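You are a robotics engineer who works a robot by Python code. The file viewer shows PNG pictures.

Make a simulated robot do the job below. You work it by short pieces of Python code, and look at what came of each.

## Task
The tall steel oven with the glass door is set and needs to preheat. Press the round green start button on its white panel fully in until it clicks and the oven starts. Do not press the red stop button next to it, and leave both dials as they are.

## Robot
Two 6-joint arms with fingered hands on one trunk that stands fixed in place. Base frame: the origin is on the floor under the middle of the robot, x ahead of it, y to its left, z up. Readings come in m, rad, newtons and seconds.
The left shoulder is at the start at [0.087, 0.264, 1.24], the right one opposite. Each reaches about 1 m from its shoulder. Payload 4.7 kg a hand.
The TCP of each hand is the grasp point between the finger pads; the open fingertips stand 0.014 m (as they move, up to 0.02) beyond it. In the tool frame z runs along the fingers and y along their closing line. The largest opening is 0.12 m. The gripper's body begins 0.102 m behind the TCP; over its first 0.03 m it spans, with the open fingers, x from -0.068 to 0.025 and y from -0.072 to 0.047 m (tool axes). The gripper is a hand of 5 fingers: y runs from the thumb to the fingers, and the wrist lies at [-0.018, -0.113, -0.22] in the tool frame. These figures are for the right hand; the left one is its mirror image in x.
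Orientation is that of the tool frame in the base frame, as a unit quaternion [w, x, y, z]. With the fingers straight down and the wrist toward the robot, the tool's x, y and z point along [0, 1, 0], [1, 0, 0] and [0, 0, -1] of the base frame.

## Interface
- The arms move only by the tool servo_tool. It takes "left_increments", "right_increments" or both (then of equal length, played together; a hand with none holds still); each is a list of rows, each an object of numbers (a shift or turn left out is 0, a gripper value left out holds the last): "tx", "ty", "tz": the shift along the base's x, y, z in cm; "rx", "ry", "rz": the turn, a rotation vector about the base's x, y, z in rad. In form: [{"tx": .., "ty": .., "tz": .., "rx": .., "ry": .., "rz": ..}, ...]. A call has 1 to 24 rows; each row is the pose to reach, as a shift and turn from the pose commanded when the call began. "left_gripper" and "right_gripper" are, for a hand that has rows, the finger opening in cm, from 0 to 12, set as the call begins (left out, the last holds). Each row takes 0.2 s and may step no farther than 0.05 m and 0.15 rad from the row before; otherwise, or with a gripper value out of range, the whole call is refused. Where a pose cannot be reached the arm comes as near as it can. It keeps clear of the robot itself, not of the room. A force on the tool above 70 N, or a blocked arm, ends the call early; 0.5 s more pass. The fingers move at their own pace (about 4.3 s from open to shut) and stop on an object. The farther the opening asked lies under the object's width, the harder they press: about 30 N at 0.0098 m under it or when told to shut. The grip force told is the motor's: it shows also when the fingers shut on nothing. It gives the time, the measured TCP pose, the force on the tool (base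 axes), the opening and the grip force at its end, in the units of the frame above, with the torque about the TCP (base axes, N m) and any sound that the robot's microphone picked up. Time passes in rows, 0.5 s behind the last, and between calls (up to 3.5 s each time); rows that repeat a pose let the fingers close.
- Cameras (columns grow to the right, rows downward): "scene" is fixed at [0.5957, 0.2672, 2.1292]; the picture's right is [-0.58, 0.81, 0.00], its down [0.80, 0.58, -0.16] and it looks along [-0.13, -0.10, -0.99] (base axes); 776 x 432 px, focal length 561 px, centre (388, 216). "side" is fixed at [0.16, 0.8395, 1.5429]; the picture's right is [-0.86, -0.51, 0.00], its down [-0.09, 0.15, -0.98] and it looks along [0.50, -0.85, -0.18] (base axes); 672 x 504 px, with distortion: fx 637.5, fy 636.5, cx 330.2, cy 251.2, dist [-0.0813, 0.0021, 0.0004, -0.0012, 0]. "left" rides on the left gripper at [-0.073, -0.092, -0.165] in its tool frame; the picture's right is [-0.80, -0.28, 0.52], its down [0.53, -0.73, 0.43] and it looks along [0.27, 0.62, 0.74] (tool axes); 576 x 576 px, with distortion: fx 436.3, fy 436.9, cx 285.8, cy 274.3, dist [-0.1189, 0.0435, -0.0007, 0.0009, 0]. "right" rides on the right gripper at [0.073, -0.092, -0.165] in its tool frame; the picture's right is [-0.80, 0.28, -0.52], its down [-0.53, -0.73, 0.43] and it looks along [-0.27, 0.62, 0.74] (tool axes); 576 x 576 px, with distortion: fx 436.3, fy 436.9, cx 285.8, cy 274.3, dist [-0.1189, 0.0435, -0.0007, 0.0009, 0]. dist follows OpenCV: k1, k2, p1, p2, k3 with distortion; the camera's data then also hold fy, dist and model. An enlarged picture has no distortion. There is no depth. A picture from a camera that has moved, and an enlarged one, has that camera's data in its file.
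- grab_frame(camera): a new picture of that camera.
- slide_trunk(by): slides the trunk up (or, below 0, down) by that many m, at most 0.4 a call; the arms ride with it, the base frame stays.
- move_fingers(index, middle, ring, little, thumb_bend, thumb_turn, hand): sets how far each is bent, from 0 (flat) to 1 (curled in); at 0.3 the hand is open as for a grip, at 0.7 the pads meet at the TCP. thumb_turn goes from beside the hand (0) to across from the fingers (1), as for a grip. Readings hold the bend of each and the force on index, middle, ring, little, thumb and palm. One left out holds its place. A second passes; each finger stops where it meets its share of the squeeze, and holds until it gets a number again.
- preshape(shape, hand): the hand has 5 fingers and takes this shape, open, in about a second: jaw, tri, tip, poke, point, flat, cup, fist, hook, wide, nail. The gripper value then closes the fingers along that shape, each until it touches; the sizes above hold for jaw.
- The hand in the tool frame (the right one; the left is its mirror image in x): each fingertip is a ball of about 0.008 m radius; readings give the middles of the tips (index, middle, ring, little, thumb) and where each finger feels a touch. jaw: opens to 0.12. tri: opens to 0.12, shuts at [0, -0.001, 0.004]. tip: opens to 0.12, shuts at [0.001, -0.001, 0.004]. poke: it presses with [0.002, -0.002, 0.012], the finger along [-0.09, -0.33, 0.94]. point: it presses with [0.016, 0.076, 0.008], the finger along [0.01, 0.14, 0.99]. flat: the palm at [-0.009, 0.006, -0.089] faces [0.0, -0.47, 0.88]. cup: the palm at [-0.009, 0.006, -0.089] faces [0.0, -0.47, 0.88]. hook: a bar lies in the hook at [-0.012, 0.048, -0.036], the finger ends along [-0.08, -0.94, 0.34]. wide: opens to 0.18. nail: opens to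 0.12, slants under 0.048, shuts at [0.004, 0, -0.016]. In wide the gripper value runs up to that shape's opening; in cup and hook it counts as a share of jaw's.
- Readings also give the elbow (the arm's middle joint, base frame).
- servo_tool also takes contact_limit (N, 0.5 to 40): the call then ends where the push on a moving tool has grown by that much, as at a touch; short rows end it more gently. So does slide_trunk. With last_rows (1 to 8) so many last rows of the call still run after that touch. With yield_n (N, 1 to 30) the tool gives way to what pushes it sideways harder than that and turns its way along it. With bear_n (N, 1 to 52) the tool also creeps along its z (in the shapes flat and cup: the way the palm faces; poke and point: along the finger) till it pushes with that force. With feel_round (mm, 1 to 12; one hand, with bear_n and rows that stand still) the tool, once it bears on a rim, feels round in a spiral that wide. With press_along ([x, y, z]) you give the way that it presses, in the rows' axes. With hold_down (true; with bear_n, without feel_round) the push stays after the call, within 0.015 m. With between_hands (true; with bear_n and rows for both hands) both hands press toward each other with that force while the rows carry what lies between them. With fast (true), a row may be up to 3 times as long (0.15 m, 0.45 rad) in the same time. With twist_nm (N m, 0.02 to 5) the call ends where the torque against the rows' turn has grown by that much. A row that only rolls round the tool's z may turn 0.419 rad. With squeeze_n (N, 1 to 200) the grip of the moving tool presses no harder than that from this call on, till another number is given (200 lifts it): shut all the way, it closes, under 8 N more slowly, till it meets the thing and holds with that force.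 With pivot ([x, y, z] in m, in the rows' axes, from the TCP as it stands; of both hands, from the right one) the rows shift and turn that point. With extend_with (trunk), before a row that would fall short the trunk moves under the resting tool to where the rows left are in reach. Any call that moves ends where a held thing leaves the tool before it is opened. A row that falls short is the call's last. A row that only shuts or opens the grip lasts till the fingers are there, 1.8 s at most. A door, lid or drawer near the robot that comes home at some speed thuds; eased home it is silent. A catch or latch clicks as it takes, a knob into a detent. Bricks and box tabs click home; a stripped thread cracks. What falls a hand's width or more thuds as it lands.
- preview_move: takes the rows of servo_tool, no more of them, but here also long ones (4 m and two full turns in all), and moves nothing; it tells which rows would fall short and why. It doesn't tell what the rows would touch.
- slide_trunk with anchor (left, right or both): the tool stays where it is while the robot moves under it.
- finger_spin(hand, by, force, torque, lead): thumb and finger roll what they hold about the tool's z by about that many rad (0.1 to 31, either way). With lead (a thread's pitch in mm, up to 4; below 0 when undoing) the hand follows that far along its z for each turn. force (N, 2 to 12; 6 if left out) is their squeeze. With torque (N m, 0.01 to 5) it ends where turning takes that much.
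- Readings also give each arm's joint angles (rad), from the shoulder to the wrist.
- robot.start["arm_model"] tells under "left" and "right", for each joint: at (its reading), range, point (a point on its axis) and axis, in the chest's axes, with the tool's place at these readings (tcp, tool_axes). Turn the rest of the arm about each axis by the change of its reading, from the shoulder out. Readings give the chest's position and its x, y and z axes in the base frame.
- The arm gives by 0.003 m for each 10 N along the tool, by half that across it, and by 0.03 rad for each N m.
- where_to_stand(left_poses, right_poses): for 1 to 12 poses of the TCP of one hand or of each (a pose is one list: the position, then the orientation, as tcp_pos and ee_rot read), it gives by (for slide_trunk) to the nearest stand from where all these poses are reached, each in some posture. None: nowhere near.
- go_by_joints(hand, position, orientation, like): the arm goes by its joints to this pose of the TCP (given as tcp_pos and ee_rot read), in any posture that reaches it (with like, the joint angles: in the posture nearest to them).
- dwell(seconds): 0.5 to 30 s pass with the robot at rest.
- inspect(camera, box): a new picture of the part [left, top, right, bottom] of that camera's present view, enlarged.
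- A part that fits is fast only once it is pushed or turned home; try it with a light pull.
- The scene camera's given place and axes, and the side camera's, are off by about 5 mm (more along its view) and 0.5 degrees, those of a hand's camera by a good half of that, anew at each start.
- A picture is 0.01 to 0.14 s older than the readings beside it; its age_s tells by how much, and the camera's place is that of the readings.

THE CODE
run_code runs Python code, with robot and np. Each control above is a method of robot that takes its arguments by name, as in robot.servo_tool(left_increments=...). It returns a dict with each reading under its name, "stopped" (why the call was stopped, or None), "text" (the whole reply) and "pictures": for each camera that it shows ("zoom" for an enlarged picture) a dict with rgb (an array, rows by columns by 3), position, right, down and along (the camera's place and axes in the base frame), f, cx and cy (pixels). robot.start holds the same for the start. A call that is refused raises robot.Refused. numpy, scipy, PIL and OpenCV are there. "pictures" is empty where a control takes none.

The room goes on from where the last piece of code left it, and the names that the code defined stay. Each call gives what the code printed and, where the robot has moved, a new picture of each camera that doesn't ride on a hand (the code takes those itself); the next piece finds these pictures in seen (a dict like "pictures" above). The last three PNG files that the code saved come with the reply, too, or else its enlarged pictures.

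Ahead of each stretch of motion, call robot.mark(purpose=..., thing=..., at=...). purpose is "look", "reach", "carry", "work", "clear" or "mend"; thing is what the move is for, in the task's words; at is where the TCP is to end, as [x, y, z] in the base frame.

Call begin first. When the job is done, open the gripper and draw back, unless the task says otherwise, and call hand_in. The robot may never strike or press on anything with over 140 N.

Request:
begin()

```text
The code runs in /workdir/runs/start0.
clock: 0.0
left_tcp_pos: [0.3742, 0.4545, 1.3961]
left_ee_rot: [-0.001, 0.706, 0.708, -0.001]
left_force: [-0.3, 0.5, 0.1]
left_moment: [0.01, -0.03, -0.02]
left_grip_width: 0.1196
left_grasp_force: 0.1
left_shape: jaw
left_bend: [0.3, 0.3, 0.3, 0.3, 0.3, 0.97]
left_finger forces: [0.0, 0.0, 0.0, 0.0, 0.1, 0.0]
left_fingertips: [[-0.0069, 0.0679, 0.0039], [0.013, 0.0684, 0.0049], [0.033, 0.0691, 0.0004], [0.0507, 0.0676, -0.0222], [0.0006, -0.0689, 0.0028]]
left_joint angles: [0.874, 2.075, 0.0, 2.025, 2.056, -1.564, 0.639]
left_elbow: [0.0412, 0.6381, 1.4422]
right_tcp_pos: [0.725, 0.1023, 1.4216]
right_ee_rot: [0.0, 0.707, 0.707, -0.001]
right_force: [0.4, 0.4, 0.2]
right_moment: [-0.01, 0.0, 0.0]
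right_grip_width: 0.1197
right_grasp_force: 0.1
right_shape: jaw
right_bend: [0.3, 0.3, 0.3, 0.3, 0.3, 0.97]
right_finger forces: [0.0, 0.1, 0.0, 0.0, 0.1, 0.0]
right_fingertips: [[0.0067, 0.0684, 0.0038], [-0.0136, 0.0679, 0.0051], [-0.0332, 0.0698, -0.0004], [-0.051, 0.0667, -0.022], [0.0004, -0.0691, 0.0026]]
right_joint angles: [1.969, -0.009, 0.0, 0.745, 0.159, -1.979, 0.55]
right_elbow: [0.4553, -0.078, 1.4033]
trunk travel left (down, up): [-0.709, 0.231]
chest position: [0.0042, 0.0035, 1.2332]
chest axes: [[1.0, 0.0004, -0.0034], [-0.0004, 1.0, -0.0028], [0.0034, 0.0028, 1.0]]
at 0 s; pictures: scene, side
```

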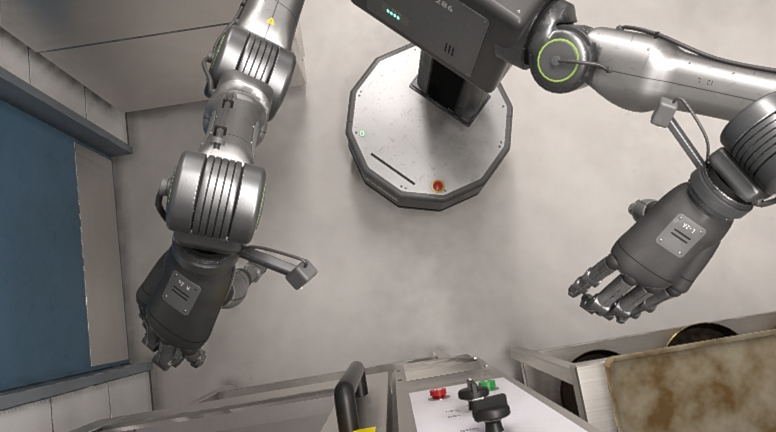

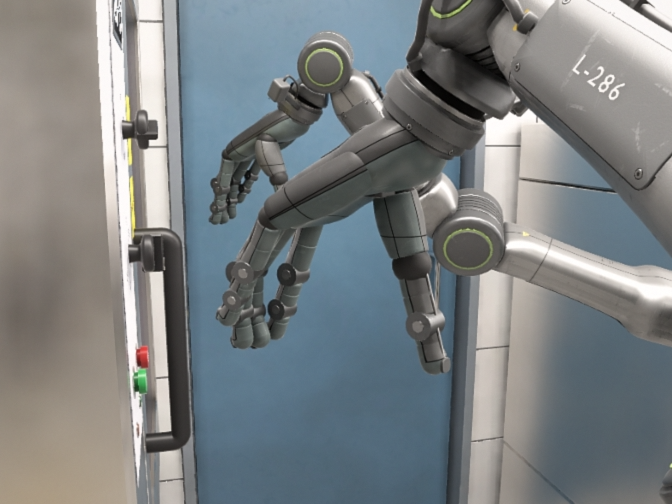

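```python
from PIL import Image
import cv2
print(robot.start.keys())
for k,v in robot.start['pictures'].items():
    print(k,{a:(b if a!='rgb' else b.shape) for a,b in v.items()})
z1=robot.inspect(camera='scene',box=[400,340,560,432])
z2=robot.inspect(camera='side',box=[90,310,230,415])
for z in (z1,z2):
    print({a:(b if a!='rgb' else b.shape) for a,b in z['pictures']['zoom'].items()})
Image.fromarray(z1['pictures']['zoom']['rgb']).save('z1.png')
Image.fromarray(z2['pictures']['zoom']['rgb']).save('z2.png')
l=robot.grab_frame(camera='left'); r=robot.grab_frame(camera='right')
Image.fromarray(np.hstack([l['pictures']['left']['rgb'],r['pictures']['right']['rgb']])).save('h.png')
print(robot.start['arm_model'])
```

```text
dict_keys(['stopped', 'text', 'clock', 'left_tcp_pos', 'left_ee_rot', 'left_force', 'left_moment', 'left_grip_width', 'left_grasp_force', 'left_shape', 'left_bend', 'left_finger forces', 'left_fingertips', 'left_joint angles', 'left_elbow', 'right_tcp_pos', 'right_ee_rot', 'right_force', 'right_moment', 'right_grip_width', 'right_grasp_force', 'right_shape', 'right_bend', 'right_finger forces', 'right_fingertips', 'right_joint angles', 'right_elbow', 'trunk travel left (down, up)', 'chest position', 'chest axes', 'pictures', 'arm_model'])
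scene {'position': array([0.5957, 0.2672, 2.1292]), 'right': array([-0.5841,  0.8117,  0.    ]), 'down': array([ 0.8006,  0.5761, -0.1649]), 'along': array([-0.1339, -0.0963, -0.9863]), 'f': 560.7, 'cx': 388.0, 'cy': 216.0, 'age_s': 0.108, 'rgb': (432, 776, 3)}
right {'position': array([0.6345, 0.1766, 1.5869]), 'right': array([ 0.2801, -0.8034,  0.5254]), 'down': array([-0.7343, -0.5319, -0.4217]), 'along': array([ 0.6182, -0.2678, -0.7389]), 'f': 436.3, 'cx': 285.8, 'cy': 274.3, 'fy': 436.9, 'dist': array([-0.1189,  0.0435, -0.0007,  0.0009,  0.    ]), 'model': 'radial', 'age_s': 0.048, 'rgb': (576, 576, 3)}
left {'position': array([0.2825, 0.3829, 1.5611]), 'right': array([-0.2794, -0.8041, -0.5247]), 'down': array([-0.7331,  0.5316, -0.4243]), 'along': array([ 0.6202,  0.2661, -0.7379]), 'f': 436.3, 'cx': 285.8, 'cy': 274.3, 'fy': 436.9, 'dist': array([-0.1189,  0.0435, -0.0007,  0.0009,  0.    ]), 'model': 'radial', 'age_s': 0.039, 'rgb': (576, 576, 3)}
side {'position': array([0.16  , 0.8395, 1.5429]), 'right': array([-0.8611, -0.5084,  0.    ]), 'down': array([-0.0903,  0.1529, -0.9841]), 'along': array([ 0.5003, -0.8474, -0.1776]), 'f': 637.5, 'cx': 330.2, 'cy': 251.2, 'fy': 636.5, 'dist': array([-0.0813,  0.0021,  0.0004, -0.0012,  0.    ]), 'model': 'radial', 'age_s': 0.072, 'rgb': (504, 672, 3)}
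{'position': array([0.5957, 0.2672, 2.1292]), 'right': array([-0.5841,  0.8117,  0.    ]), 'down': array([ 0.8006,  0.5761, -0.1649]), 'along': array([-0.1339, -0.0963, -0.9863]), 'f': 2632.6, 'cx': -44.0, 'cy': -582.3, 'age_s': 0.108, 'rgb': (432, 776, 3)}
{'position': array([0.16  , 0.8395, 1.5429]), 'right': array([-0.8611, -0.5084,  0.    ]), 'down': array([-0.0903,  0.1529, -0.9841]), 'along': array([ 0.5003, -0.8474, -0.1776]), 'f': 2984.2, 'cx': 1142.0, 'cy': -275.7, 'age_s': 0.072, 'rgb': (506, 672, 3)}
{'left': {'at': [0.87511, 2.0745, 0.0, 2.02406, 2.05513, -1.56416, 0.63897], 'range': [[-1.15192, 2.96706], [-0.40143, 2.56563], [0.0, 0.0], [0.03491, 2.51327], [-2.86234, 2.86234], [-2.00713, 2.00713], [-3.00197, 3.00197]], 'point': [[0.0657, 0.1879, 0.0011], [0.0829, 0.261, 0.009], [0.0628, 0.3758, 0.0622], [0.0366, 0.6363, 0.2101], [0.1082, 0.5967, 0.2825], [0.2506, 0.4641, 0.3887], [0.284, 0.4643, 0.345]], 'axis': [[0.001, -0.9545, -0.2981], [0.6384, -0.2288, 0.7349], [0.0, 0.0, 0.0], [0.7536, 0.3802, -0.5363], [-0.6426, 0.5982, -0.4788], [-0.4737, -0.8013, -0.3654], [-0.6065, -0.004, 0.7951]], 'slides': [False, False, False, False, False, False, False], 'tcp': [0.3654, 0.4473, 0.169], 'tool_axes': [[-0.0005, 1.0, 0.0047], [1.0, 0.0005, 0.0058], [0.0058, 0.0047, -1.0]]}, 'right': {'at': [1.96803, -0.00942, 0.0, 0.74438, 0.1597, -1.9792, 0.55013], 'range': [[-1.15192, 2.96706], [-0.40143, 2.56563], [0.0, 0.0], [0.03491, 2.51327], [-2.86234, 2.86234], [-2.00713, 2.00713], [-3.00197, 3.00197]], 'point': [[0.0658, -0.1947, 0.0], [0.0862, -0.2612, 0.0295], [0.1986, -0.21, 0.0636], [0.4482, -0.082, 0.1717], [0.5165, -0.03, 0.2392], [0.601, 0.0757, 0.4149], [0.6344, 0.0759, 0.3712]], 'axis': [[-0.001, -0.9561, 0.2929], [0.39, -0.2701, -0.8803], [0.0, 0.0, 0.0], [0.2794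, -0.8762, 0.3926], [0.3811, 0.4765, 0.7923], [0.416, -0.8537, 0.3134], [0.6064, 0.0036, -0.7952]], 'slides': [False, False, False, False, False, False, False], 'tcp': [0.7157, 0.0945, 0.1953], 'tool_axes': [[-0.0003, 1.0, 0.0043], [1.0, 0.0003, 0.0058], [0.0058, 0.0043, -1.0]]}}
at 0 s; pictures: z1.png, z2.png, h.png
```

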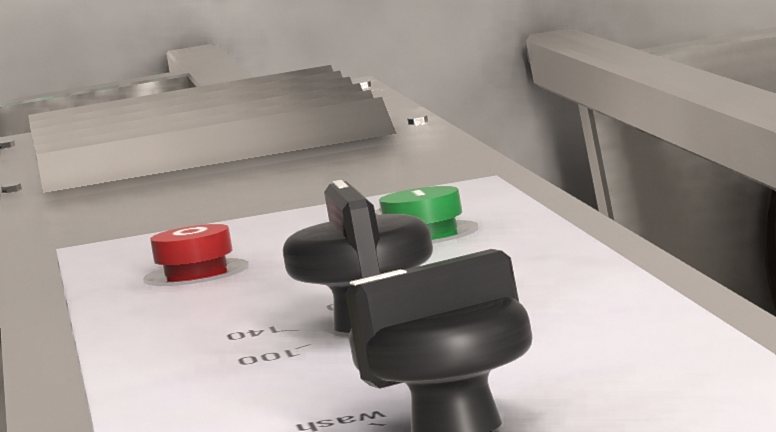

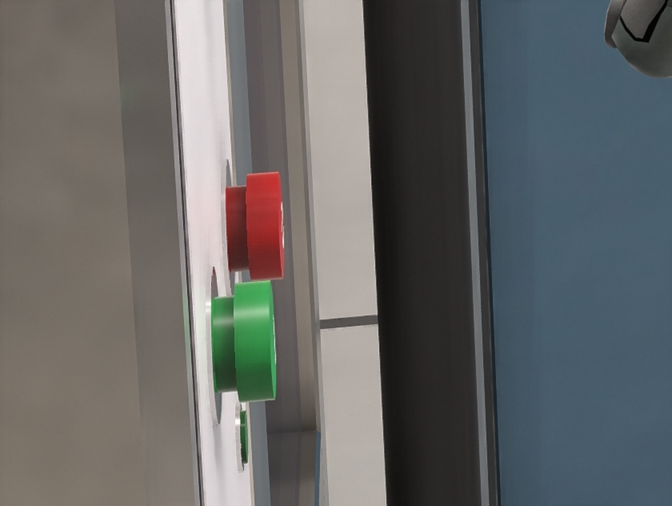

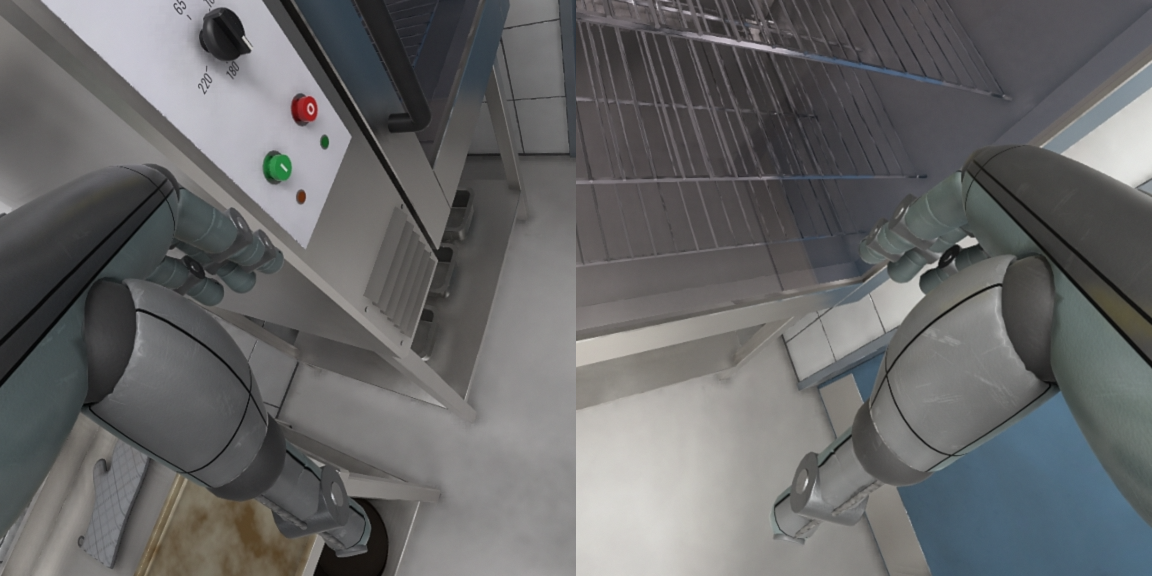

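```python
z3=robot.inspect(camera='left',box=[230,70,380,220])
Image.fromarray(z3['pictures']['zoom']['rgb']).save('z3.png')
z4=robot.inspect(camera='left',box=[80,0,380,300])
Image.fromarray(z4['pictures']['zoom']['rgb']).save('z4.png')
z5=robot.inspect(camera='side',box=[60,0,260,504])
Image.fromarray(z5['pictures']['zoom']['rgb']).save('z5.png')
for z in (z3,z4,z5):
    print({a:(b if a!='rgb' else b.shape) for a,b in z['pictures']['zoom'].items()})
```

```text
{'position': array([0.2825, 0.3829, 1.5611]), 'right': array([-0.2794, -0.8041, -0.5247]), 'down': array([-0.7331,  0.5316, -0.4243]), 'along': array([ 0.6202,  0.2661, -0.7379]), 'f': 1614.6, 'cx': 214.9, 'cy': 777.0, 'age_s': 0.039, 'rgb': (576, 576, 3)}
{'position': array([0.2825, 0.3829, 1.5611]), 'right': array([-0.2794, -0.8041, -0.5247]), 'down': array([-0.7331,  0.5316, -0.4243]), 'along': array([ 0.6202,  0.2661, -0.7379]), 'f': 789.8, 'cx': 397.5, 'cy': 528.1, 'age_s': 0.039, 'rgb': (576, 576, 3)}
{'position': array([0.16  , 0.8395, 1.5429]), 'right': array([-0.8611, -0.5084,  0.    ]), 'down': array([-0.0903,  0.1529, -0.9841]), 'along': array([ 0.5003, -0.8474, -0.1776]), 'f': 620.9, 'cx': 351.3, 'cy': 252.1, 'age_s': 0.072, 'rgb': (506, 672, 3)}
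at 0 s; pictures: z3.png, z4.png, z5.png
```

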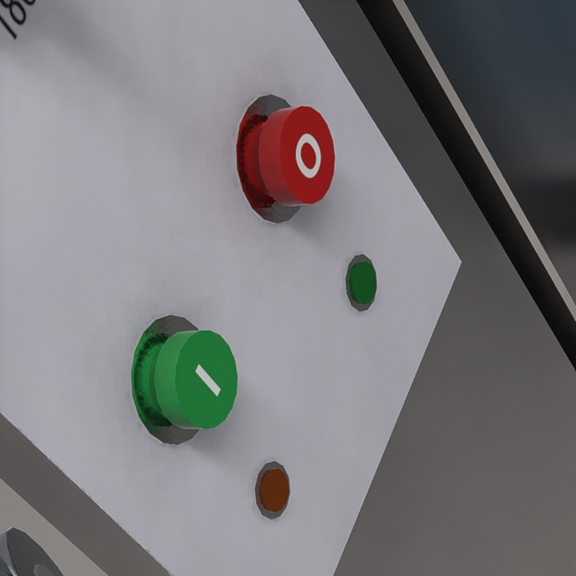

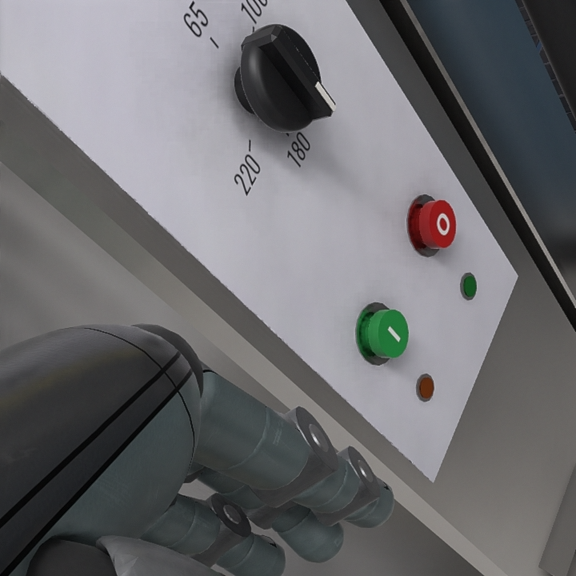

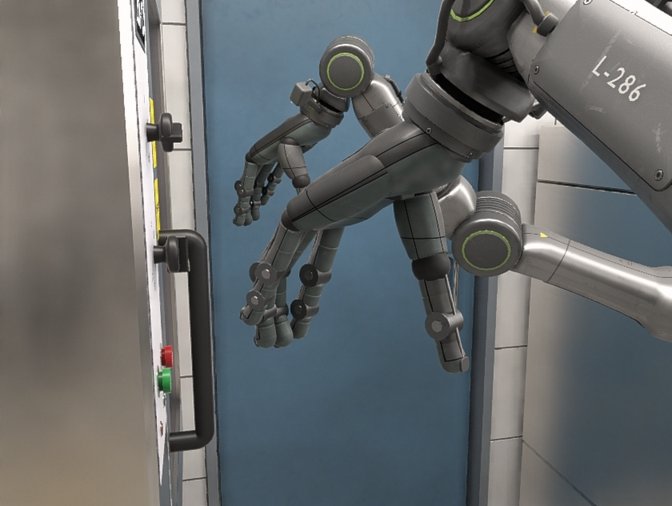

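```python
def ray(c,u,v):
    if 'dist' in c:
        K=np.array([[c['f'],0,c['cx']],[0,c.get('fy',c['f']),c['cy']],[0,0,1]])
        x,y=cv2.undistortPoints(np.array([[[u,v]]],float),K,np.array(c['dist']))[0,0]
    else:
        x,y=(u-c['cx'])/c['f'],(v-c['cy'])/c['f']
    d=c['along']+x*c['right']+y*c['down']
    return np.array(c['position']),d/np.linalg.norm(d)
def tri(rays):
    A=np.zeros((3,3));b=np.zeros(3)
    for o,d in rays:
        M=np.eye(3)-np.outer(d,d);A+=M;b+=M@o
    p=np.linalg.solve(A,b)
    return p,[round(float(np.linalg.norm(np.cross(p-o,d))),4) for o,d in rays]
def proj(c,p):
    q=np.array(p)-c['position'];z=q@c['along']
    return c['cx']+c['f']*(q@c['right'])/z,c['cy']+c['f']*(q@c['down'])/z
Z=[None]+[z['pictures']['zoom'] for z in (z1,z2,z3,z4,z5)]
G=tri([ray(Z[1],419,193),ray(Z[2],274,341),ray(Z[3],208,380)]);print(G)
Rd=tri([ray(Z[1],190,231),ray(Z[2],282,225),ray(Z[3],308,156)]);print(Rd)
print(tri([ray(Z[1],419,193),ray(Z[3],208,380)]),tri([ray(Z[2],274,341),ray(Z[3],208,380)]),tri([ray(Z[1],419,193),ray(Z[2],274,341)]))
c1=tri([ray(Z[1],57,248),ray(Z[4],518,277)]);c2=tri([ray(Z[1],498,176),ray(Z[4],434,483)]);print(c1,c2)
for a,b in ((G[0],Rd[0]),(c2[0],c1[0])):
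    d=b-a;print(d,np.linalg.norm(d),np.degrees(np.arctan2(d[1],d[0])))
print('dial',tri([ray(Z[1],340,184),ray(Z[4],333,108)]))
```

```text
(array([0.59656052, 0.43810989, 1.31429655]), [0.0017, 0.0024, 0.001])
(array([0.645412  , 0.38936925, 1.31427144]), [0.0019, 0.0025, 0.0008])
(array([0.595032  , 0.43712728, 1.31498998]), [0.0001, 0.0001]) (array([0.59930328, 0.43786845, 1.31304106]), [0.0012, 0.0012]) (array([0.5964224 , 0.43870121, 1.31478818]), [0.002, 0.002])
(array([0.67947572, 0.36945322, 1.22638634]), [0.0009, 0.0009]) (array([0.57520775, 0.47295311, 1.22845549]), [0.0005, 0.0005])
[ 4.88514844e-02 -4.87406329e-02 -2.51153818e-05] 0.06900809702041796 -44.93491968226938
[ 0.10426797 -0.10349988 -0.00206915] 0.14692963426799394 -44.788186428249205
dial (array([0.60533132, 0.39828577, 1.41442404]), [0.0001, 0.0001])
at 0 s; pictures: none, as the robot has not moved
```

```python
from scipy.spatial.transform import Rotation as Rot
def q2R(q): return Rot.from_quat([q[1],q[2],q[3],q[0]])
B=np.array([0.596,0.4375,1.3145])
a=np.radians(45.1); n=np.array([np.cos(a),np.sin(a),0]); t=np.array([n[1],-n[0],0]); up=np.array([0,0,1.])
tip=np.array([-0.002,-0.002,0.012])
p0=np.array(robot.start['left_tcp_pos']);R0=q2R(robot.start['left_ee_rot'])
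def target(pitch,roll):
    Rm=Rot.from_matrix(np.column_stack([-t,up,n]))
    return Rot.from_rotvec(n*np.radians(roll))*Rot.from_rotvec(t*np.radians(pitch))*Rm
def rows_to(p0,R0,p1,R1,N,bulge=np.zeros(3)):
    rv=(R1*R0.inv()).as_rotvec();out=[]
    for i in range(1,N+1):
        u=i/N;s=0.5*u+0.5*(3*u*u-2*u**3)
        d=((p1-p0)*s+bulge*4*s*(1-s))*100;r=rv*s
        out.append(dict(tx=float(d[0]),ty=float(d[1]),tz=float(d[2]),rx=float(r[0]),ry=float(r[1]),rz=float(r[2])))
    return out
print('start rel', (p0-B)@n,(p0-B)@t,(p0-B)[2])
for pitch,roll in ((0,0),(8,0),(0,15),(8,15),(0,30)):
    R1=target(pitch,roll);p1=B-0.045*n-R1.apply(tip)
    rows=rows_to(p0,R0,p1,R1,17)
    r=robot.preview_move(left_increments=rows)
    print(pitch,roll,p1.round(3),(R1*R0.inv()).magnitude(),(p1+R1.apply([0.018,-0.113,-0.22])).round(3),r['text'])
```

```text
start rel -0.14452053713521446 -0.16910959270883805 0.0815999999999999
0 0 [0.554 0.399 1.316] 1.7198253356881044 [0.386 0.255 1.204] left hand would fall short: row 3, 4, 5, 6, 8, 9, 10, 11, 12, 13, 14, 15, 16, 17 (row 3: the arm can't take that pose from this posture; short by 0.011 m and 0.087 rad; the last pose is in reach with the trunk moved by 0.05 m; with extend_with the robot looks for a place from which the rows are in reach)
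left fingertips at the last pose, as now bent (base frame): [[0.561, 0.395, 1.386], [0.548, 0.41, 1.386], [0.53, 0.421, 1.387], [0.502, 0.418, 1.385], [0.556, 0.4, 1.249]]
8 0 [0.554 0.398 1.315] 1.841385233978132 [0.399 0.268 1.172] left hand would fall short: row 2, 3, 4, 5, 6, 7, 8, 9, 10, 11, 12, 13, 14, 15, 16, 17 (row 2: the arm can't take that pose from this posture; short by 0.004 m and 0.035 rad; another posture of the arm reaches the last pose; with extend_with the robot looks for a place from which the rows are in reach)
left fingertips at the last pose, as now bent (base frame): [[0.555, 0.388, 1.384], [0.541, 0.403, 1.384], [0.523, 0.414, 1.384], [0.495, 0.411, 1.379], [0.562, 0.407, 1.248]]
0 15 [0.555 0.398 1.317] 1.6399339586451898 [0.366 0.275 1.212] left hand would fall short: row 8, 9, 10, 11, 12, 13, 14, 15, 16, 17 (row 8: joint 3 at its end (1 is at the shoulder); short by 0.012 m and 0.105 rad; the last pose is in reach with the trunk moved by 0.1 m; with extend_with the robot looks for a place from which the rows are in reach)
left fingertips at the last pose, as now bent (base frame): [[0.574, 0.382, 1.382], [0.561, 0.397, 1.387], [0.544, 0.407, 1.393], [0.516, 0.404, 1.396], [0.544, 0.412, 1.252]]
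8 15 [0.554 0.398 1.315] 1.7583525453595865 [0.373 0.293 1.182] left hand would fall short: row 3, 4, 5, 6, 7, 8, 9, 10, 11, 12, 13, 14, 15, 16, 17 (row 3: the arm can't take that pose from this posture; short by 0.005 m and 0.052 rad; the last pose is in reach with the trunk moved by 0.05 m; with extend_with the robot looks for a place from which the rows are in reach)
left fingertips at the last pose, as now bent (base frame): [[0.567, 0.376, 1.38], [0.554, 0.39, 1.386], [0.537, 0.4, 1.391], [0.508, 0.398, 1.391], [0.55, 0.419, 1.251]]
0 30 [0.555 0.398 1.317] 1.5899190953750428 [0.349 0.293 1.228] left hand would fall short: row 8, 9, 10, 11, 12, 13, 14, 15, 16, 17 (row 8: joint 3 at its end (1 is at the shoulder); short by 0.007 m and 0.052 rad; the last pose is in reach with the trunk moved by 0.15 m; with extend_with the robot looks for a place from which the rows are in reach)
left fingertips at the last pose, as now bent (base frame): [[0.586, 0.371, 1.374], [0.574, 0.384, 1.384], [0.559, 0.392, 1.395], [0.531, 0.388, 1.402], [0.532, 0.423, 1.259]]
at 0 s; pictures: scene, side
```

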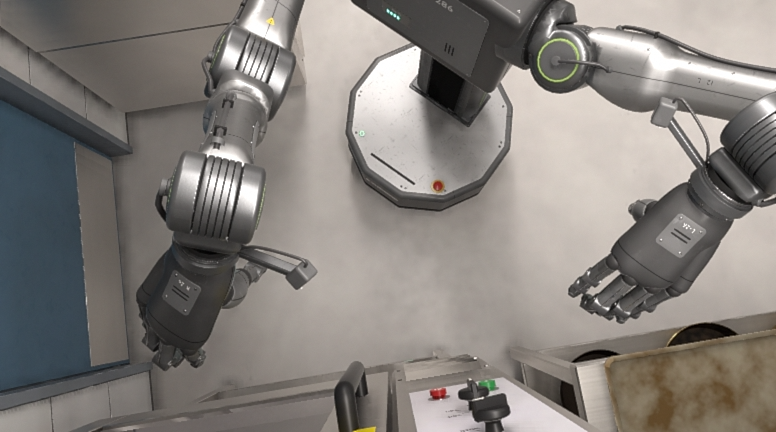

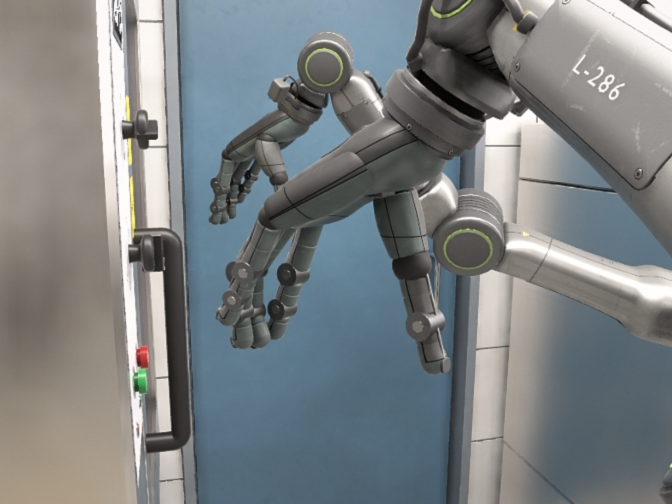

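```python
from scipy.optimize import least_squares
M=robot.start['arm_model']['left']
cp=np.array(robot.start['chest position']);CA=np.array(robot.start['chest axes']).T
at=np.array(M['at']);rng=np.array(M['range']);P=np.array(M['point']);AX=np.array(M['axis'])
idx=[0,1,3,4,5,6]
def fk(q):
    Rm=np.eye(3);T=np.zeros(3);pts=[]
    for i in range(7):
        pts.append(cp+CA@(Rm@P[i]+T))
        if i==2: continue
        Ri=Rot.from_rotvec(AX[i]/np.linalg.norm(AX[i])*(q[i]-at[i])).as_matrix()
        T=T+Rm@(P[i]-Ri@P[i]);Rm=Rm@Ri
    return cp+CA@(Rm@np.array(M['tcp'])+T),Rot.from_matrix(CA@Rm@np.array(M['tool_axes']).T),np.array(pts)
print(fk(at)[0],p0,fk(at)[2])
def ik(p,Rt,q0):
    def f(x):
        q=np.zeros(7);q[idx]=x;pp,RR,_=fk(q)
        return np.r_[pp-p,0.3*(RR*Rt.inv()).as_rotvec()]
    s=least_squares(f,q0[idx]);q=np.zeros(7);q[idx]=s.x
    return q,np.linalg.norm(s.fun)
def target(pitch,roll,yaw=0):
    Rm=Rot.from_matrix(np.column_stack([-t,up,n]))
    return Rot.from_rotvec(n*np.radians(roll))*Rot.from_rotvec(up*np.radians(yaw))*Rot.from_rotvec(t*np.radians(pitch))*Rm
np.set_printoptions(precision=3,suppress=True,linewidth=160)
tip_pt=np.array([-0.016,0.076,0.008])
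for name,tp,pitches in (('poke',tip,(-10,0,10,19)),('point',tip_pt,(-30,-20,-8))):
  for pitch in pitches:
    for roll in (0,20,45,60,75,90):
        R1=target(pitch,roll);p1=B-0.04*n-R1.apply(tp)
        q=at.copy();rv=(R1*R0.inv()).as_rotvec()
        for s in np.linspace(0.1,1,8):
            q,e=ik(p0+(p1-p0)*s,Rot.from_rotvec(rv*s)*R0,q)
        print(name,pitch,roll,round(np.linalg.norm(rv),2),q,round(e,4),'elb',fk(q)[2][3],'dq',np.abs(q-at).max().round(2))
```

```text
[0.36999568 0.45141936 1.3997052 ] [0.3742 0.4545 1.3961] [[0.06982858 0.19142936 1.2335505 ]
 [0.0870262  0.26455836 1.24118734]
 [0.06706116 0.37949928 1.29413424]
 [0.04125982 0.64040292 1.44139392]
 [0.11312182 0.60103428 1.51366136]
 [0.25593594 0.4687886  1.61974848]
 [0.28918728 0.4688796  1.57593436]]
poke -10 0 1.57 [ 0.665  0.212  0.     2.556 -0.888 -1.317  0.107] 0.0 elb [0.372 0.323 0.926] dq 2.94
poke -10 20 1.48 [-0.565  3.424  0.     2.526  0.681 -1.798  2.962] 0.0 elb [0.314 0.172 1.567] dq 2.32
poke -10 45 1.45 [-0.489  3.301  0.     2.566  0.413 -1.737  2.425] 0.0 elb [0.287 0.218 1.596] dq 1.79
poke -10 60 1.49 [-0.426  3.24   0.     2.574  0.306 -1.615  2.111] 0.0 elb [0.263 0.239 1.612] dq 1.75
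poke -10 75 1.56 [-0.359  3.2    0.     2.568  0.253 -1.448  1.819] 0.0 elb [0.238 0.253 1.625] dq 1.8
poke -10 90 1.66 [-0.297  3.184  0.     2.549  0.253 -1.258  1.546] 0.0 elb [0.215 0.257 1.635] dq 1.8
poke 0 0 1.72 [ 0.532  0.207  0.     2.51  -0.974 -1.029  0.269] 0.0 elb [0.325 0.332 0.89 ] dq 3.03
poke 0 20 1.62 [ 0.536  0.372  0.     2.592 -0.663 -1.17  -0.083] 0.0 elb [0.327 0.399 0.912] dq 2.72
poke 0 45 1.57 [-0.61   3.162  0.     2.589  0.171 -2.028  2.324] 0.0 elb [0.319 0.285 1.576] dq 1.88
poke 0 60 1.59 [-0.503  3.043  0.     2.611  0.003 -1.826  1.948] 0.0 elb [0.277 0.327 1.6  ] dq 2.05
poke 0 75 1.64 [-0.38   2.956  0.     2.611 -0.042 -1.558  1.633] 0.0 elb [0.232 0.357 1.618] dq 2.1
poke 0 90 1.72 [-0.263  2.917  0.     2.588  0.007 -1.276  1.361] 0.0 elb [0.191 0.368 1.63 ] dq 2.05
poke 10 0 1.87 [ 0.427  0.236  0.     2.436 -1.165 -0.796  0.532] 0.0 elb [0.285 0.351 0.869] dq 3.22
poke 10 20 1.77 [ 0.401  0.446  0.     2.542 -0.742 -0.898  0.121] 0.0 elb [0.273 0.437 0.894] dq 2.8
poke 10 45 1.7 [-0.719  3.007  0.     2.568 -0.176 -2.216  2.108] 0.0 elb [0.335 0.357 1.55 ] dq 2.23
poke 10 60 1.7 [-0.562  2.82   0.     2.604 -0.366 -1.883  1.707] 0.0 elb [0.27  0.422 1.574] dq 2.42
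poke 10 75 1.73 [-0.366  2.667  0.     2.611 -0.346 -1.488  1.394] 0.0 elb [0.201 0.471 1.584] dq 2.4
poke 10 90 1.79 [-0.183  2.595  0.     2.586 -0.184 -1.127  1.109] 0.0 elb [0.149 0.492 1.588] dq 2.24
poke 19 0 2.01 [ 0.362  0.28   0.     2.351 -1.458 -0.665  0.878] 0.0 elb [0.259 0.373 0.862] dq 3.51
poke 19 20 1.9 [ 0.306  0.52   0.     2.47  -0.938 -0.686  0.401] 0.0 elb [0.233 0.47  0.892] dq 2.99
poke 19 45 1.82 [ 0.284  0.922  0.     2.582 -0.415 -0.88   0.09 ] 0.0 elb [0.204 0.6   0.998] dq 2.47
poke 19 60 1.81 [ 0.292  1.198  0.     2.613 -0.157 -0.966  0.048] 0.0 elb [0.184 0.658 1.098] dq 2.21
poke 19 75 1.82 [ 0.316  1.463  0.     2.611  0.11  -0.974  0.017] 0.0 elb [0.16  0.686 1.206] dq 1.95
poke 19 90 1.86 [-0.012  2.211  0.     2.554 -0.168 -0.84   0.742] 0.0 elb [0.103 0.61  1.488] dq 2.22
point -30 0 1.29 [ 0.757  0.099  0.     2.675 -0.948 -1.724 -0.119] 0.0 elb [0.396 0.267 0.945] dq 3.0
point -30 20 1.22 [-0.434  3.54   0.     2.629  0.791 -1.364  3.019] 0.0 elb [0.269 0.116 1.578] dq 2.38
point -30 45 1.25 [-0.351  3.452  0.     2.643  0.717 -1.345  2.492] 0.0 elb [0.239 0.147 1.606] dq 1.85
point -30 60 1.33 [-0.295  3.418  0.     2.634  0.695 -1.292  2.171] 0.0 elb [0.218 0.158 1.619] dq 1.53
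point -30 75 1.44 [-0.242  3.404  0.     2.614  0.693 -1.215  1.855] 0.0 elb [0.198 0.162 1.627] dq 1.36
point -30 90 1.59 [-0.199  3.409  0.     2.585  0.712 -1.126  1.549] 0.0 elb [0.181 0.159 1.632] dq 1.34
point -20 0 1.43 [ 0.565  0.068  0.     2.642 -0.92  -1.38   0.031] 0.0 elb [0.332 0.271 0.889] dq 2.98
point -20 20 1.34 [-0.634  3.5    0.     2.642  0.771 -1.719  3.139] 0.0 elb [0.335 0.146 1.54 ] dq 2.5
point -20 45 1.34 [-0.516  3.299  0.     2.704  0.532 -1.746  2.52 ] 0.0 elb [0.296 0.22  1.59 ] dq 1.88
point -20 60 1.4 [-0.405  3.2    0.     2.713  0.441 -1.647  2.128] 0.0 elb [0.254 0.255 1.617] dq 1.61
point -20 75 1.49 [-0.284  3.138  0.     2.698  0.416 -1.486  1.759] 0.0 elb [0.209 0.276 1.637] dq 1.64
point -20 90 1.62 [-0.179  3.121  0.     2.662  0.452 -1.297  1.423] 0.0 elb [0.17  0.279 1.649] dq 1.6
point -8 0 1.6 [ 0.38   0.103  0.     2.549 -0.994 -1.021  0.29 ] 0.0 elb [0.264 0.298 0.85 ] dq 3.05
point -8 20 1.51 [ 0.391  0.343  0.     2.67  -0.704 -1.243 -0.051] 0.0 elb [0.271 0.397 0.875] dq 2.76
point -8 45 1.48 [ 0.487  0.716  0.     2.78  -0.344 -1.622 -0.275] 0.0 elb [0.292 0.529 0.972] dq 2.4
point -8 60 1.51 [-0.518  2.859  0.     2.737  0.003 -1.923  1.821] 0.0 elb [0.264 0.404 1.586] dq 2.05
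point -8 75 1.58 [-0.283  2.709  0.     2.733  0.033 -1.608  1.39 ] 0.0 elb [0.183 0.452 1.601] dq 2.02
point -8 90 1.67 [-0.08   2.66   0.     2.691  0.199 -1.313  1.03 ] 0.0 elb [0.125 0.466 1.609] dq 1.86
at 0 s; pictures: none, as the robot has not moved
```

```python
def setarm(side):
    global M,at,rng,P,AX,p0,R0
    M=robot.start['arm_model'][side]
    at=np.array(M['at']);rng=np.array(M['range']);P=np.array(M['point']);AX=np.array(M['axis'])
    p0=np.array(robot.start[side+'_tcp_pos']);R0=q2R(robot.start[side+'_ee_rot'])
setarm('right')
tipR=np.array([0.002,-0.002,0.012])
print(fk(at)[0],p0)
for pitch in (-10,0,10,19):
    for roll in (-60,-45,-30,-15,0,15,30):
        R1=target(pitch,roll);p1=B-0.04*n-R1.apply(tipR)
        q=at.copy();rv=(R1*R0.inv()).as_rotvec();mm=9
        for s in np.linspace(0.05,1,14):
            q,e=ik(p0+(p1-p0)*s,Rot.from_rotvec(rv*s)*R0,q)
            mm=min(mm,np.minimum(q-rng[:,0],rng[:,1]-q)[idx].min())
        print(pitch,roll,round(np.linalg.norm(rv),2),q,round(e,4),'elb',fk(q)[2][3],'dq',np.abs(q-at).max().round(2),'margin',round(mm,2))
S=robot.start['pictures']
h=tri([ray(S['scene'],357,367),ray(S['side'],182,440),ray(S['left'],422,120)]);print('handle low',h,(h[0]-B)@n,(h[0]-B)@t)
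h=tri([ray(S['scene'],343,390),ray(S['side'],174,238)]);print('handle top',h,(h[0]-B)@n,(h[0]-B)@t)
print((p0-B)@n,(p0-B)@t,(c1[0]-B)@n)
```

```text
[0.721 0.099 1.426] [0.725 0.102 1.422]
-10 -60 2.12 [ 0.932 -0.87   0.     1.608  0.399 -0.963 -1.705] 0.0 elb [0.241 0.09  1.056] dq 2.26 margin -0.47
-10 -45 1.96 [ 0.851 -0.926  0.     1.606  0.423 -0.847 -1.585] 0.0 elb [0.216 0.099 1.055] dq 2.14 margin -0.53
-10 -30 1.81 [ 0.763 -0.997  0.     1.598  0.441 -0.733 -1.478] 0.0 elb [0.189 0.11  1.06 ] dq 2.03 margin -0.6
-10 -15 1.68 [ 0.661 -1.084  0.     1.584  0.464 -0.626 -1.397] 0.0 elb [0.158 0.123 1.073] dq 1.95 margin -0.68
-10 0 1.57 [ 0.514 -1.21   0.     1.564  0.524 -0.543 -1.399] 0.0 elb [0.122 0.139 1.104] dq 1.95 margin -0.81
-10 15 1.5 [ 0.382 -1.324  0.     1.525  0.599 -0.468 -1.395] 0.0061 elb [0.1   0.151 1.141] dq 1.95 margin -0.92
-10 30 1.46 [ 0.41  -1.324  0.     1.487  0.481 -0.314 -1.049] 0.0135 elb [0.1   0.151 1.141] dq 1.67 margin -0.92
0 -60 2.25 [ 0.947 -0.764  0.     1.563  0.719 -0.957 -1.835] 0.0 elb [0.275 0.065 1.042] dq 2.39 margin -0.4
0 -45 2.1 [ 0.847 -0.838  0.     1.557  0.773 -0.826 -1.784] 0.0 elb [0.242 0.078 1.036] dq 2.33 margin -0.47
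0 -30 1.95 [ 0.74  -0.927  0.     1.544  0.839 -0.704 -1.762] 0.0 elb [0.206 0.094 1.04 ] dq 2.31 margin -0.55
0 -15 1.83 [ 0.619 -1.035  0.     1.521  0.93  -0.6   -1.784] 0.0 elb [0.167 0.113 1.055] dq 2.33 margin -0.66
0 0 1.72 [ 0.45  -1.182  0.     1.489  1.059 -0.547 -1.889] 0.0 elb [0.125 0.134 1.091] dq 2.44 margin -0.82
0 15 1.64 [ 0.28  -1.324  0.     1.426  1.226 -0.522 -2.023] 0.0079 elb [0.101 0.15  1.138] dq 2.57 margin -0.92
0 30 1.59 [ 0.324 -1.324  0.     1.358  1.56  -0.332 -2.136] 0.018 elb [0.101 0.15  1.139] dq 2.69 margin -0.92
10 -60 2.39 [ 0.984 -0.66   0.     1.472  1.054 -0.951 -2.   ] 0.0 elb [0.31  0.038 1.036] dq 2.55 margin -0.33
10 -45 2.24 [ 0.878 -0.741  0.     1.464  1.147 -0.82  -2.01 ] 0.0 elb [0.274 0.054 1.024] dq 2.56 margin -0.41
10 -30 2.1 [ 0.769 -0.835  0.     1.445  1.267 -0.702 -2.06 ] 0.0 elb [0.234 0.073 1.023] dq 2.61 margin -0.51
10 -15 1.98 [ 0.656 -0.942  0.     1.415  1.425 -0.607 -2.157] 0.0 elb [0.193 0.094 1.033] dq 2.71 margin -0.63
10 0 1.87 [ 0.53  -1.064  0.     1.376  1.618 -0.55  -2.302] 0.0 elb [0.154 0.116 1.056] dq 2.85 margin -0.79
10 15 1.79 [ 0.338 -1.231  0.     1.324  1.763 -0.576 -2.449] 0.0 elb [0.114 0.14  1.104] dq 3.0 margin -0.92
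10 30 1.73 [ 0.25  -1.325  0.     1.233  2.051 -0.563 -2.646] 0.0084 elb [0.101 0.15  1.137] dq 3.2 margin -0.92
19 -60 2.52 [ 1.037 -0.575  0.     1.35   1.363 -0.972 -2.186] 0.0 elb [0.341 0.017 1.041] dq 2.74 margin -0.28
19 -45 2.37 [ 0.93  -0.656  0.     1.341  1.495 -0.851 -2.246] 0.0 elb [0.305 0.034 1.023] dq 2.8 margin -0.37
19 -30 2.24 [ 0.829 -0.749  0.     1.317  1.661 -0.749 -2.349] 0.0 elb [0.265 0.054 1.017] dq 2.9 margin -0.48
19 -15 2.12 [ 0.732 -0.85   0.     1.281  1.87  -0.676 -2.496] 0.0 elb [0.226 0.075 1.021] dq 3.05 margin -0.61
19 0 2.01 [ 0.644 -0.954  0.     1.233  2.12  -0.636 -2.68 ] 0.0 elb [0.189 0.097 1.035] dq 3.23 margin -0.76
19 15 1.92 [ 0.569 -1.057  0.     1.175  2.397 -0.632 -2.88 ] 0.0 elb [0.158 0.116 1.058] dq 3.43 margin -0.92
19 30 1.86 [-0.146 -1.501  0.     1.068 -1.315  0.999  0.428] 0.0 elb [0.113 0.158 1.199] dq 2.98 margin -1.1
handle low (array([0.706, 0.284, 1.16 ]), [0.0046, 0.003, 0.0017]) -0.031227652462865567 0.18629744475817783
handle top (array([0.707, 0.28 , 1.422]), [0.0021, 0.0021]) -0.03268447390315046 0.1896940224568214
-0.1463780809877122 0.3279839895579581 0.01072289580986582
at 0 s; pictures: none, as the robot has not moved
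```

```python
setarm('left')
q0=np.array(robot.start['left_joint angles'])
R1=target(15,0,0);p1=B-0.04*n-R1.apply(tip)
q1,e=ik(p1,R1,np.array([0.4,0.25,0,2.4,-1.3,-0.7,0.7]));print(p1,q1,e)
for s in np.linspace(0,1,11):
    q=q0+(q1-q0)*s;p,Rr,pts=fk(q)
    print(round(s,1),p,'n,t',round((p-B)@n,3),round((p-B)@t,3),'z',Rr.apply([0,0,1]),'y',Rr.apply([0,1,0]),'elb',pts[3],'wr',pts[5])
# smooth path: near-straight tool path, smooth joints, elbow margin
N=12
rv=(R1*R0.inv()).as_rotvec();pm0=fk(q0)[0]
def unpack(x):
    Q=np.zeros((N+1,7));Q[0]=q0;Q[-1]=q1;Q[1:-1][:,idx]=x.reshape(N-1,6);return Q
def cost(x):
    Q=unpack(x);F=[fk(q) for q in Q];res=[]
    for i in range(N):
        res+=list(0.5*(Q[i+1]-Q[i])[idx])+list(10*(F[i+1][0]-F[i][0]))+list(1.2*(F[i+1][1]*F[i][1].inv()).as_rotvec())
        res.append(10*max(0,Q[i][3]-2.42))
    return np.array(res)
x0=np.array([(q0+(q1-q0)*i/N)[idx] for i in range(1,N)]).ravel()
sol=least_squares(cost,x0,max_nfev=25);Q=unpack(sol.x)
box=np.array([[x,y,z] for x in(-0.028,0.069) for y in(-0.066,0.049) for z in(-0.154,-0.014)]+[list(tip)])
for q in Q:
    p,Rr,pts=fk(q)
    print(q,p,'n,t',round((p-B)@n,3),round((p-B)@t,3),'box n',round(((p+Rr.apply(box)-B)@n).max(),3),'elb',pts[3],'wr',pts[5])
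```

```text
[0.558 0.402 1.313] [ 0.387  0.259  0.     2.39  -1.313 -0.712  0.712] 2.679821054371803e-08
0.0 [0.37  0.451 1.399] n,t -0.15 -0.17 z [ 0.001  0.002 -1.   ] y [1.    0.001 0.001] elb [0.041 0.64  1.442] wr [0.256 0.469 1.619]
0.1 [0.459 0.476 1.372] n,t -0.069 -0.124 z [ 0.178  0.076 -0.981] y [ 0.984 -0.015  0.177] elb [0.101 0.664 1.396] wr [0.309 0.479 1.569]
0.2 [0.539 0.486 1.35 ] n,t -0.006 -0.074 z [ 0.365  0.128 -0.922] y [ 0.931 -0.048  0.362] elb [0.156 0.675 1.34 ] wr [0.353 0.481 1.514]
0.3 [0.606 0.482 1.334] n,t 0.039 -0.025 z [ 0.548  0.159 -0.821] y [ 0.836 -0.083  0.542] elb [0.204 0.675 1.277] wr [0.39  0.474 1.457]
0.4 [0.654 0.47  1.326] n,t 0.064 0.018 z [ 0.711  0.178 -0.68 ] y [ 0.701 -0.107  0.705] elb [0.243 0.662 1.209] wr [0.417 0.46  1.399]
0.5 [0.682 0.453 1.323] n,t 0.072 0.05 z [ 0.838  0.2   -0.507] y [ 0.534 -0.116  0.837] elb [0.272 0.637 1.139] wr [0.435 0.44  1.343]
0.6 [0.69  0.438 1.324] n,t 0.066 0.067 z [ 0.917  0.241 -0.317] y [ 0.351 -0.11   0.93 ] elb [0.291 0.601 1.07 ] wr [0.445 0.414 1.291]
0.7 [0.678 0.425 1.325] n,t 0.049 0.067 z [ 0.941  0.313 -0.128] y [ 0.167 -0.103  0.981] elb [0.299 0.553 1.005] wr [0.446 0.384 1.244]
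0.8 [0.649 0.416 1.324] n,t 0.022 0.053 z [0.907 0.419 0.041] y [ 0.004 -0.106  0.994] elb [0.298 0.497 0.948] wr [0.441 0.352 1.204]
0.9 [0.608 0.409 1.32 ] n,t -0.012 0.028 z [0.818 0.548 0.172] y [-0.118 -0.132  0.984] elb [0.287 0.433 0.9  ] wr [0.431 0.318 1.171]
1.0 [0.558 0.402 1.313] n,t -0.052 -0.002 z [0.682 0.684 0.259] y [-0.183 -0.183  0.966] elb [0.269 0.363 0.864] wr [0.416 0.285 1.147]
[ 0.874  2.075  0.     2.025  2.056 -1.564  0.639] [0.37  0.451 1.399] n,t -0.15 -0.17 box n -0.067 elb [0.041 0.64  1.442] wr [0.256 0.469 1.619]
[ 0.884  2.037  0.     2.108  1.887 -1.484  0.694] [0.403 0.451 1.395] n,t -0.127 -0.146 box n -0.047 elb [0.053 0.646 1.432] wr [0.259 0.452 1.597]
[ 0.872  1.998  0.     2.191  1.699 -1.411  0.759] [0.435 0.45  1.39 ] n,t -0.105 -0.123 box n -0.029 elb [0.066 0.652 1.423] wr [0.265 0.437 1.571]
[ 0.835  1.958  0.     2.27   1.488 -1.344  0.831] [0.468 0.449 1.386] n,t -0.082 -0.099 box n -0.013 elb [0.08  0.657 1.413] wr [0.274 0.425 1.54 ]
[ 0.772  1.913  0.     2.339  1.25  -1.285  0.907] [0.5   0.449 1.382] n,t -0.06 -0.076 box n 0.002 elb [0.096 0.662 1.4  ] wr [0.286 0.417 1.505]
[ 0.686  1.857  0.     2.392  0.982 -1.23   0.977] [0.531 0.449 1.378] n,t -0.038 -0.054 box n 0.016 elb [0.113 0.669 1.38 ] wr [0.301 0.415 1.467]
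[ 0.581  1.78   0.     2.42   0.687 -1.168  1.032] [0.561 0.45  1.373] n,t -0.016 -0.034 box n 0.03 elb [0.13  0.676 1.349] wr [0.319 0.42  1.425]
[ 0.472  1.664  0.     2.423  0.359 -1.089  1.063] [0.588 0.451 1.368] n,t 0.004 -0.015 box n 0.041 elb [0.148 0.684 1.299] wr [0.34  0.43  1.377]
[ 0.382  1.445  0.     2.425 -0.042 -1.019  1.042] [0.604 0.45  1.359] n,t 0.014 -0.003 box n 0.038 elb [0.174 0.683 1.205] wr [0.361 0.436 1.312]
[ 0.348  1.129  0.     2.424 -0.422 -0.943  0.935] [0.604 0.444 1.348] n,t 0.01 0.001 box n 0.035 elb [0.206 0.644 1.079] wr [0.379 0.42  1.244]
[ 0.353  0.809  0.     2.422 -0.731 -0.864  0.81 ] [0.592 0.432 1.336] n,t -0.007 0.001 box n 0.015 elb [0.237 0.565 0.973] wr [0.394 0.383 1.195]
[ 0.369  0.519  0.     2.417 -1.007 -0.787  0.72 ] [0.575 0.418 1.324] n,t -0.029 -0.001 box n -0.015 elb [0.258 0.467 0.902] wr [0.404 0.335 1.164]
[ 0.387  0.259  0.     2.39  -1.313 -0.712  0.712] [0.558 0.402 1.313] n,t -0.052 -0.002 box n -0.04 elb [0.269 0.363 0.864] wr [0.416 0.285 1.147]
at 0 s; pictures: none, as the robot has not moved
```

```python
lim=np.array([-0.065]*(N-2)+[-0.06,-0.052,-0.04])
def cost(x):
    Q=unpack(x);F=[fk(q) for q in Q];res=[]
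    for i in range(N):
        res+=list(0.5*(Q[i+1]-Q[i])[idx])+list(10*(F[i+1][0]-F[i][0]))+list(1.2*(F[i+1][1]*F[i][1].inv()).as_rotvec())
        res.append(10*max(0,Q[i][3]-2.44))
        res.append(10*max(0,abs(Q[i][5])-1.85))
        res.append(100*max(0,((F[i][0]+F[i][1].apply(box)-B)@n).max()-lim[i]))
        if i>0: res+=list(1.0*(Q[i+1]-2*Q[i]+Q[i-1])[idx])
    return np.array(res)
sol=least_squares(cost,sol.x,max_nfev=60);Q=unpack(sol.x)
Rp=R0
for q in Q:
    p,Rr,pts=fk(q)
    print(q,p,'n,t',round((p-B)@n,3),round((p-B)@t,3),'box n',round(((p+Rr.apply(box)-B)@n).max(),3),'z',Rr.apply([0,0,1]),'dR',round((Rr*Rp.inv()).magnitude(),2));Rp=Rr
```

```text
[ 0.874  2.075  0.     2.025  2.056 -1.564  0.639] [0.37  0.451 1.399] n,t -0.15 -0.17 box n -0.067 z [ 0.001  0.002 -1.   ] dR 0.0
[ 0.874  2.1    0.     2.157  1.915 -1.355  0.617] [0.401 0.429 1.399] n,t -0.144 -0.132 box n -0.065 z [ 0.208  0.113 -0.972] dR 0.26
[ 0.846  2.114  0.     2.272  1.74  -1.151  0.607] [0.431 0.406 1.401] n,t -0.138 -0.095 box n -0.068 z [ 0.403  0.192 -0.895] dR 0.25
[ 0.79   2.112  0.     2.361  1.519 -0.959  0.611] [0.461 0.384 1.402] n,t -0.133 -0.057 box n -0.075 z [ 0.578  0.23  -0.783] dR 0.25
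[ 0.708  2.086  0.     2.418  1.248 -0.784  0.621] [0.491 0.362 1.404] n,t -0.128 -0.021 box n -0.085 z [ 0.732  0.22  -0.645] dR 0.25
[ 0.613  2.017  0.     2.441  0.927 -0.624  0.629] [0.518 0.34  1.406] n,t -0.124 0.013 box n -0.074 z [ 0.862  0.155 -0.483] dR 0.26
[ 0.522  1.881  0.     2.445  0.551 -0.485  0.626] [0.54  0.321 1.405] n,t -0.122 0.043 box n -0.065 z [ 0.959  0.046 -0.28 ] dR 0.28
[ 0.445  1.657  0.     2.447  0.128 -0.387  0.605] [0.552 0.307 1.399] n,t -0.124 0.061 box n -0.065 z [ 0.998 -0.059 -0.023] dR 0.29
[ 0.379  1.352  0.     2.447 -0.292 -0.34   0.577] [0.557 0.306 1.386] n,t -0.12 0.065 box n -0.065 z [ 0.967 -0.068  0.247] dR 0.27
[ 0.334  1.018  0.     2.448 -0.657 -0.341  0.562] [0.556 0.318 1.37 ] n,t -0.113 0.056 box n -0.065 z [0.894 0.062 0.444] dR 0.27
[ 0.315  0.707  0.     2.445 -0.933 -0.407  0.584] [0.554 0.342 1.352] n,t -0.097 0.038 box n -0.06 z [0.822 0.282 0.494] dR 0.29
[ 0.332  0.456  0.     2.428 -1.134 -0.536  0.641] [0.556 0.373 1.334] n,t -0.074 0.017 box n -0.052 z [0.759 0.504 0.413] dR 0.32
[ 0.387  0.259  0.     2.39  -1.313 -0.712  0.712] [0.558 0.402 1.313] n,t -0.052 -0.002 box n -0.04 z [0.682 0.684 0.259] dR 0.33
at 0 s; pictures: none, as the robot has not moved
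```

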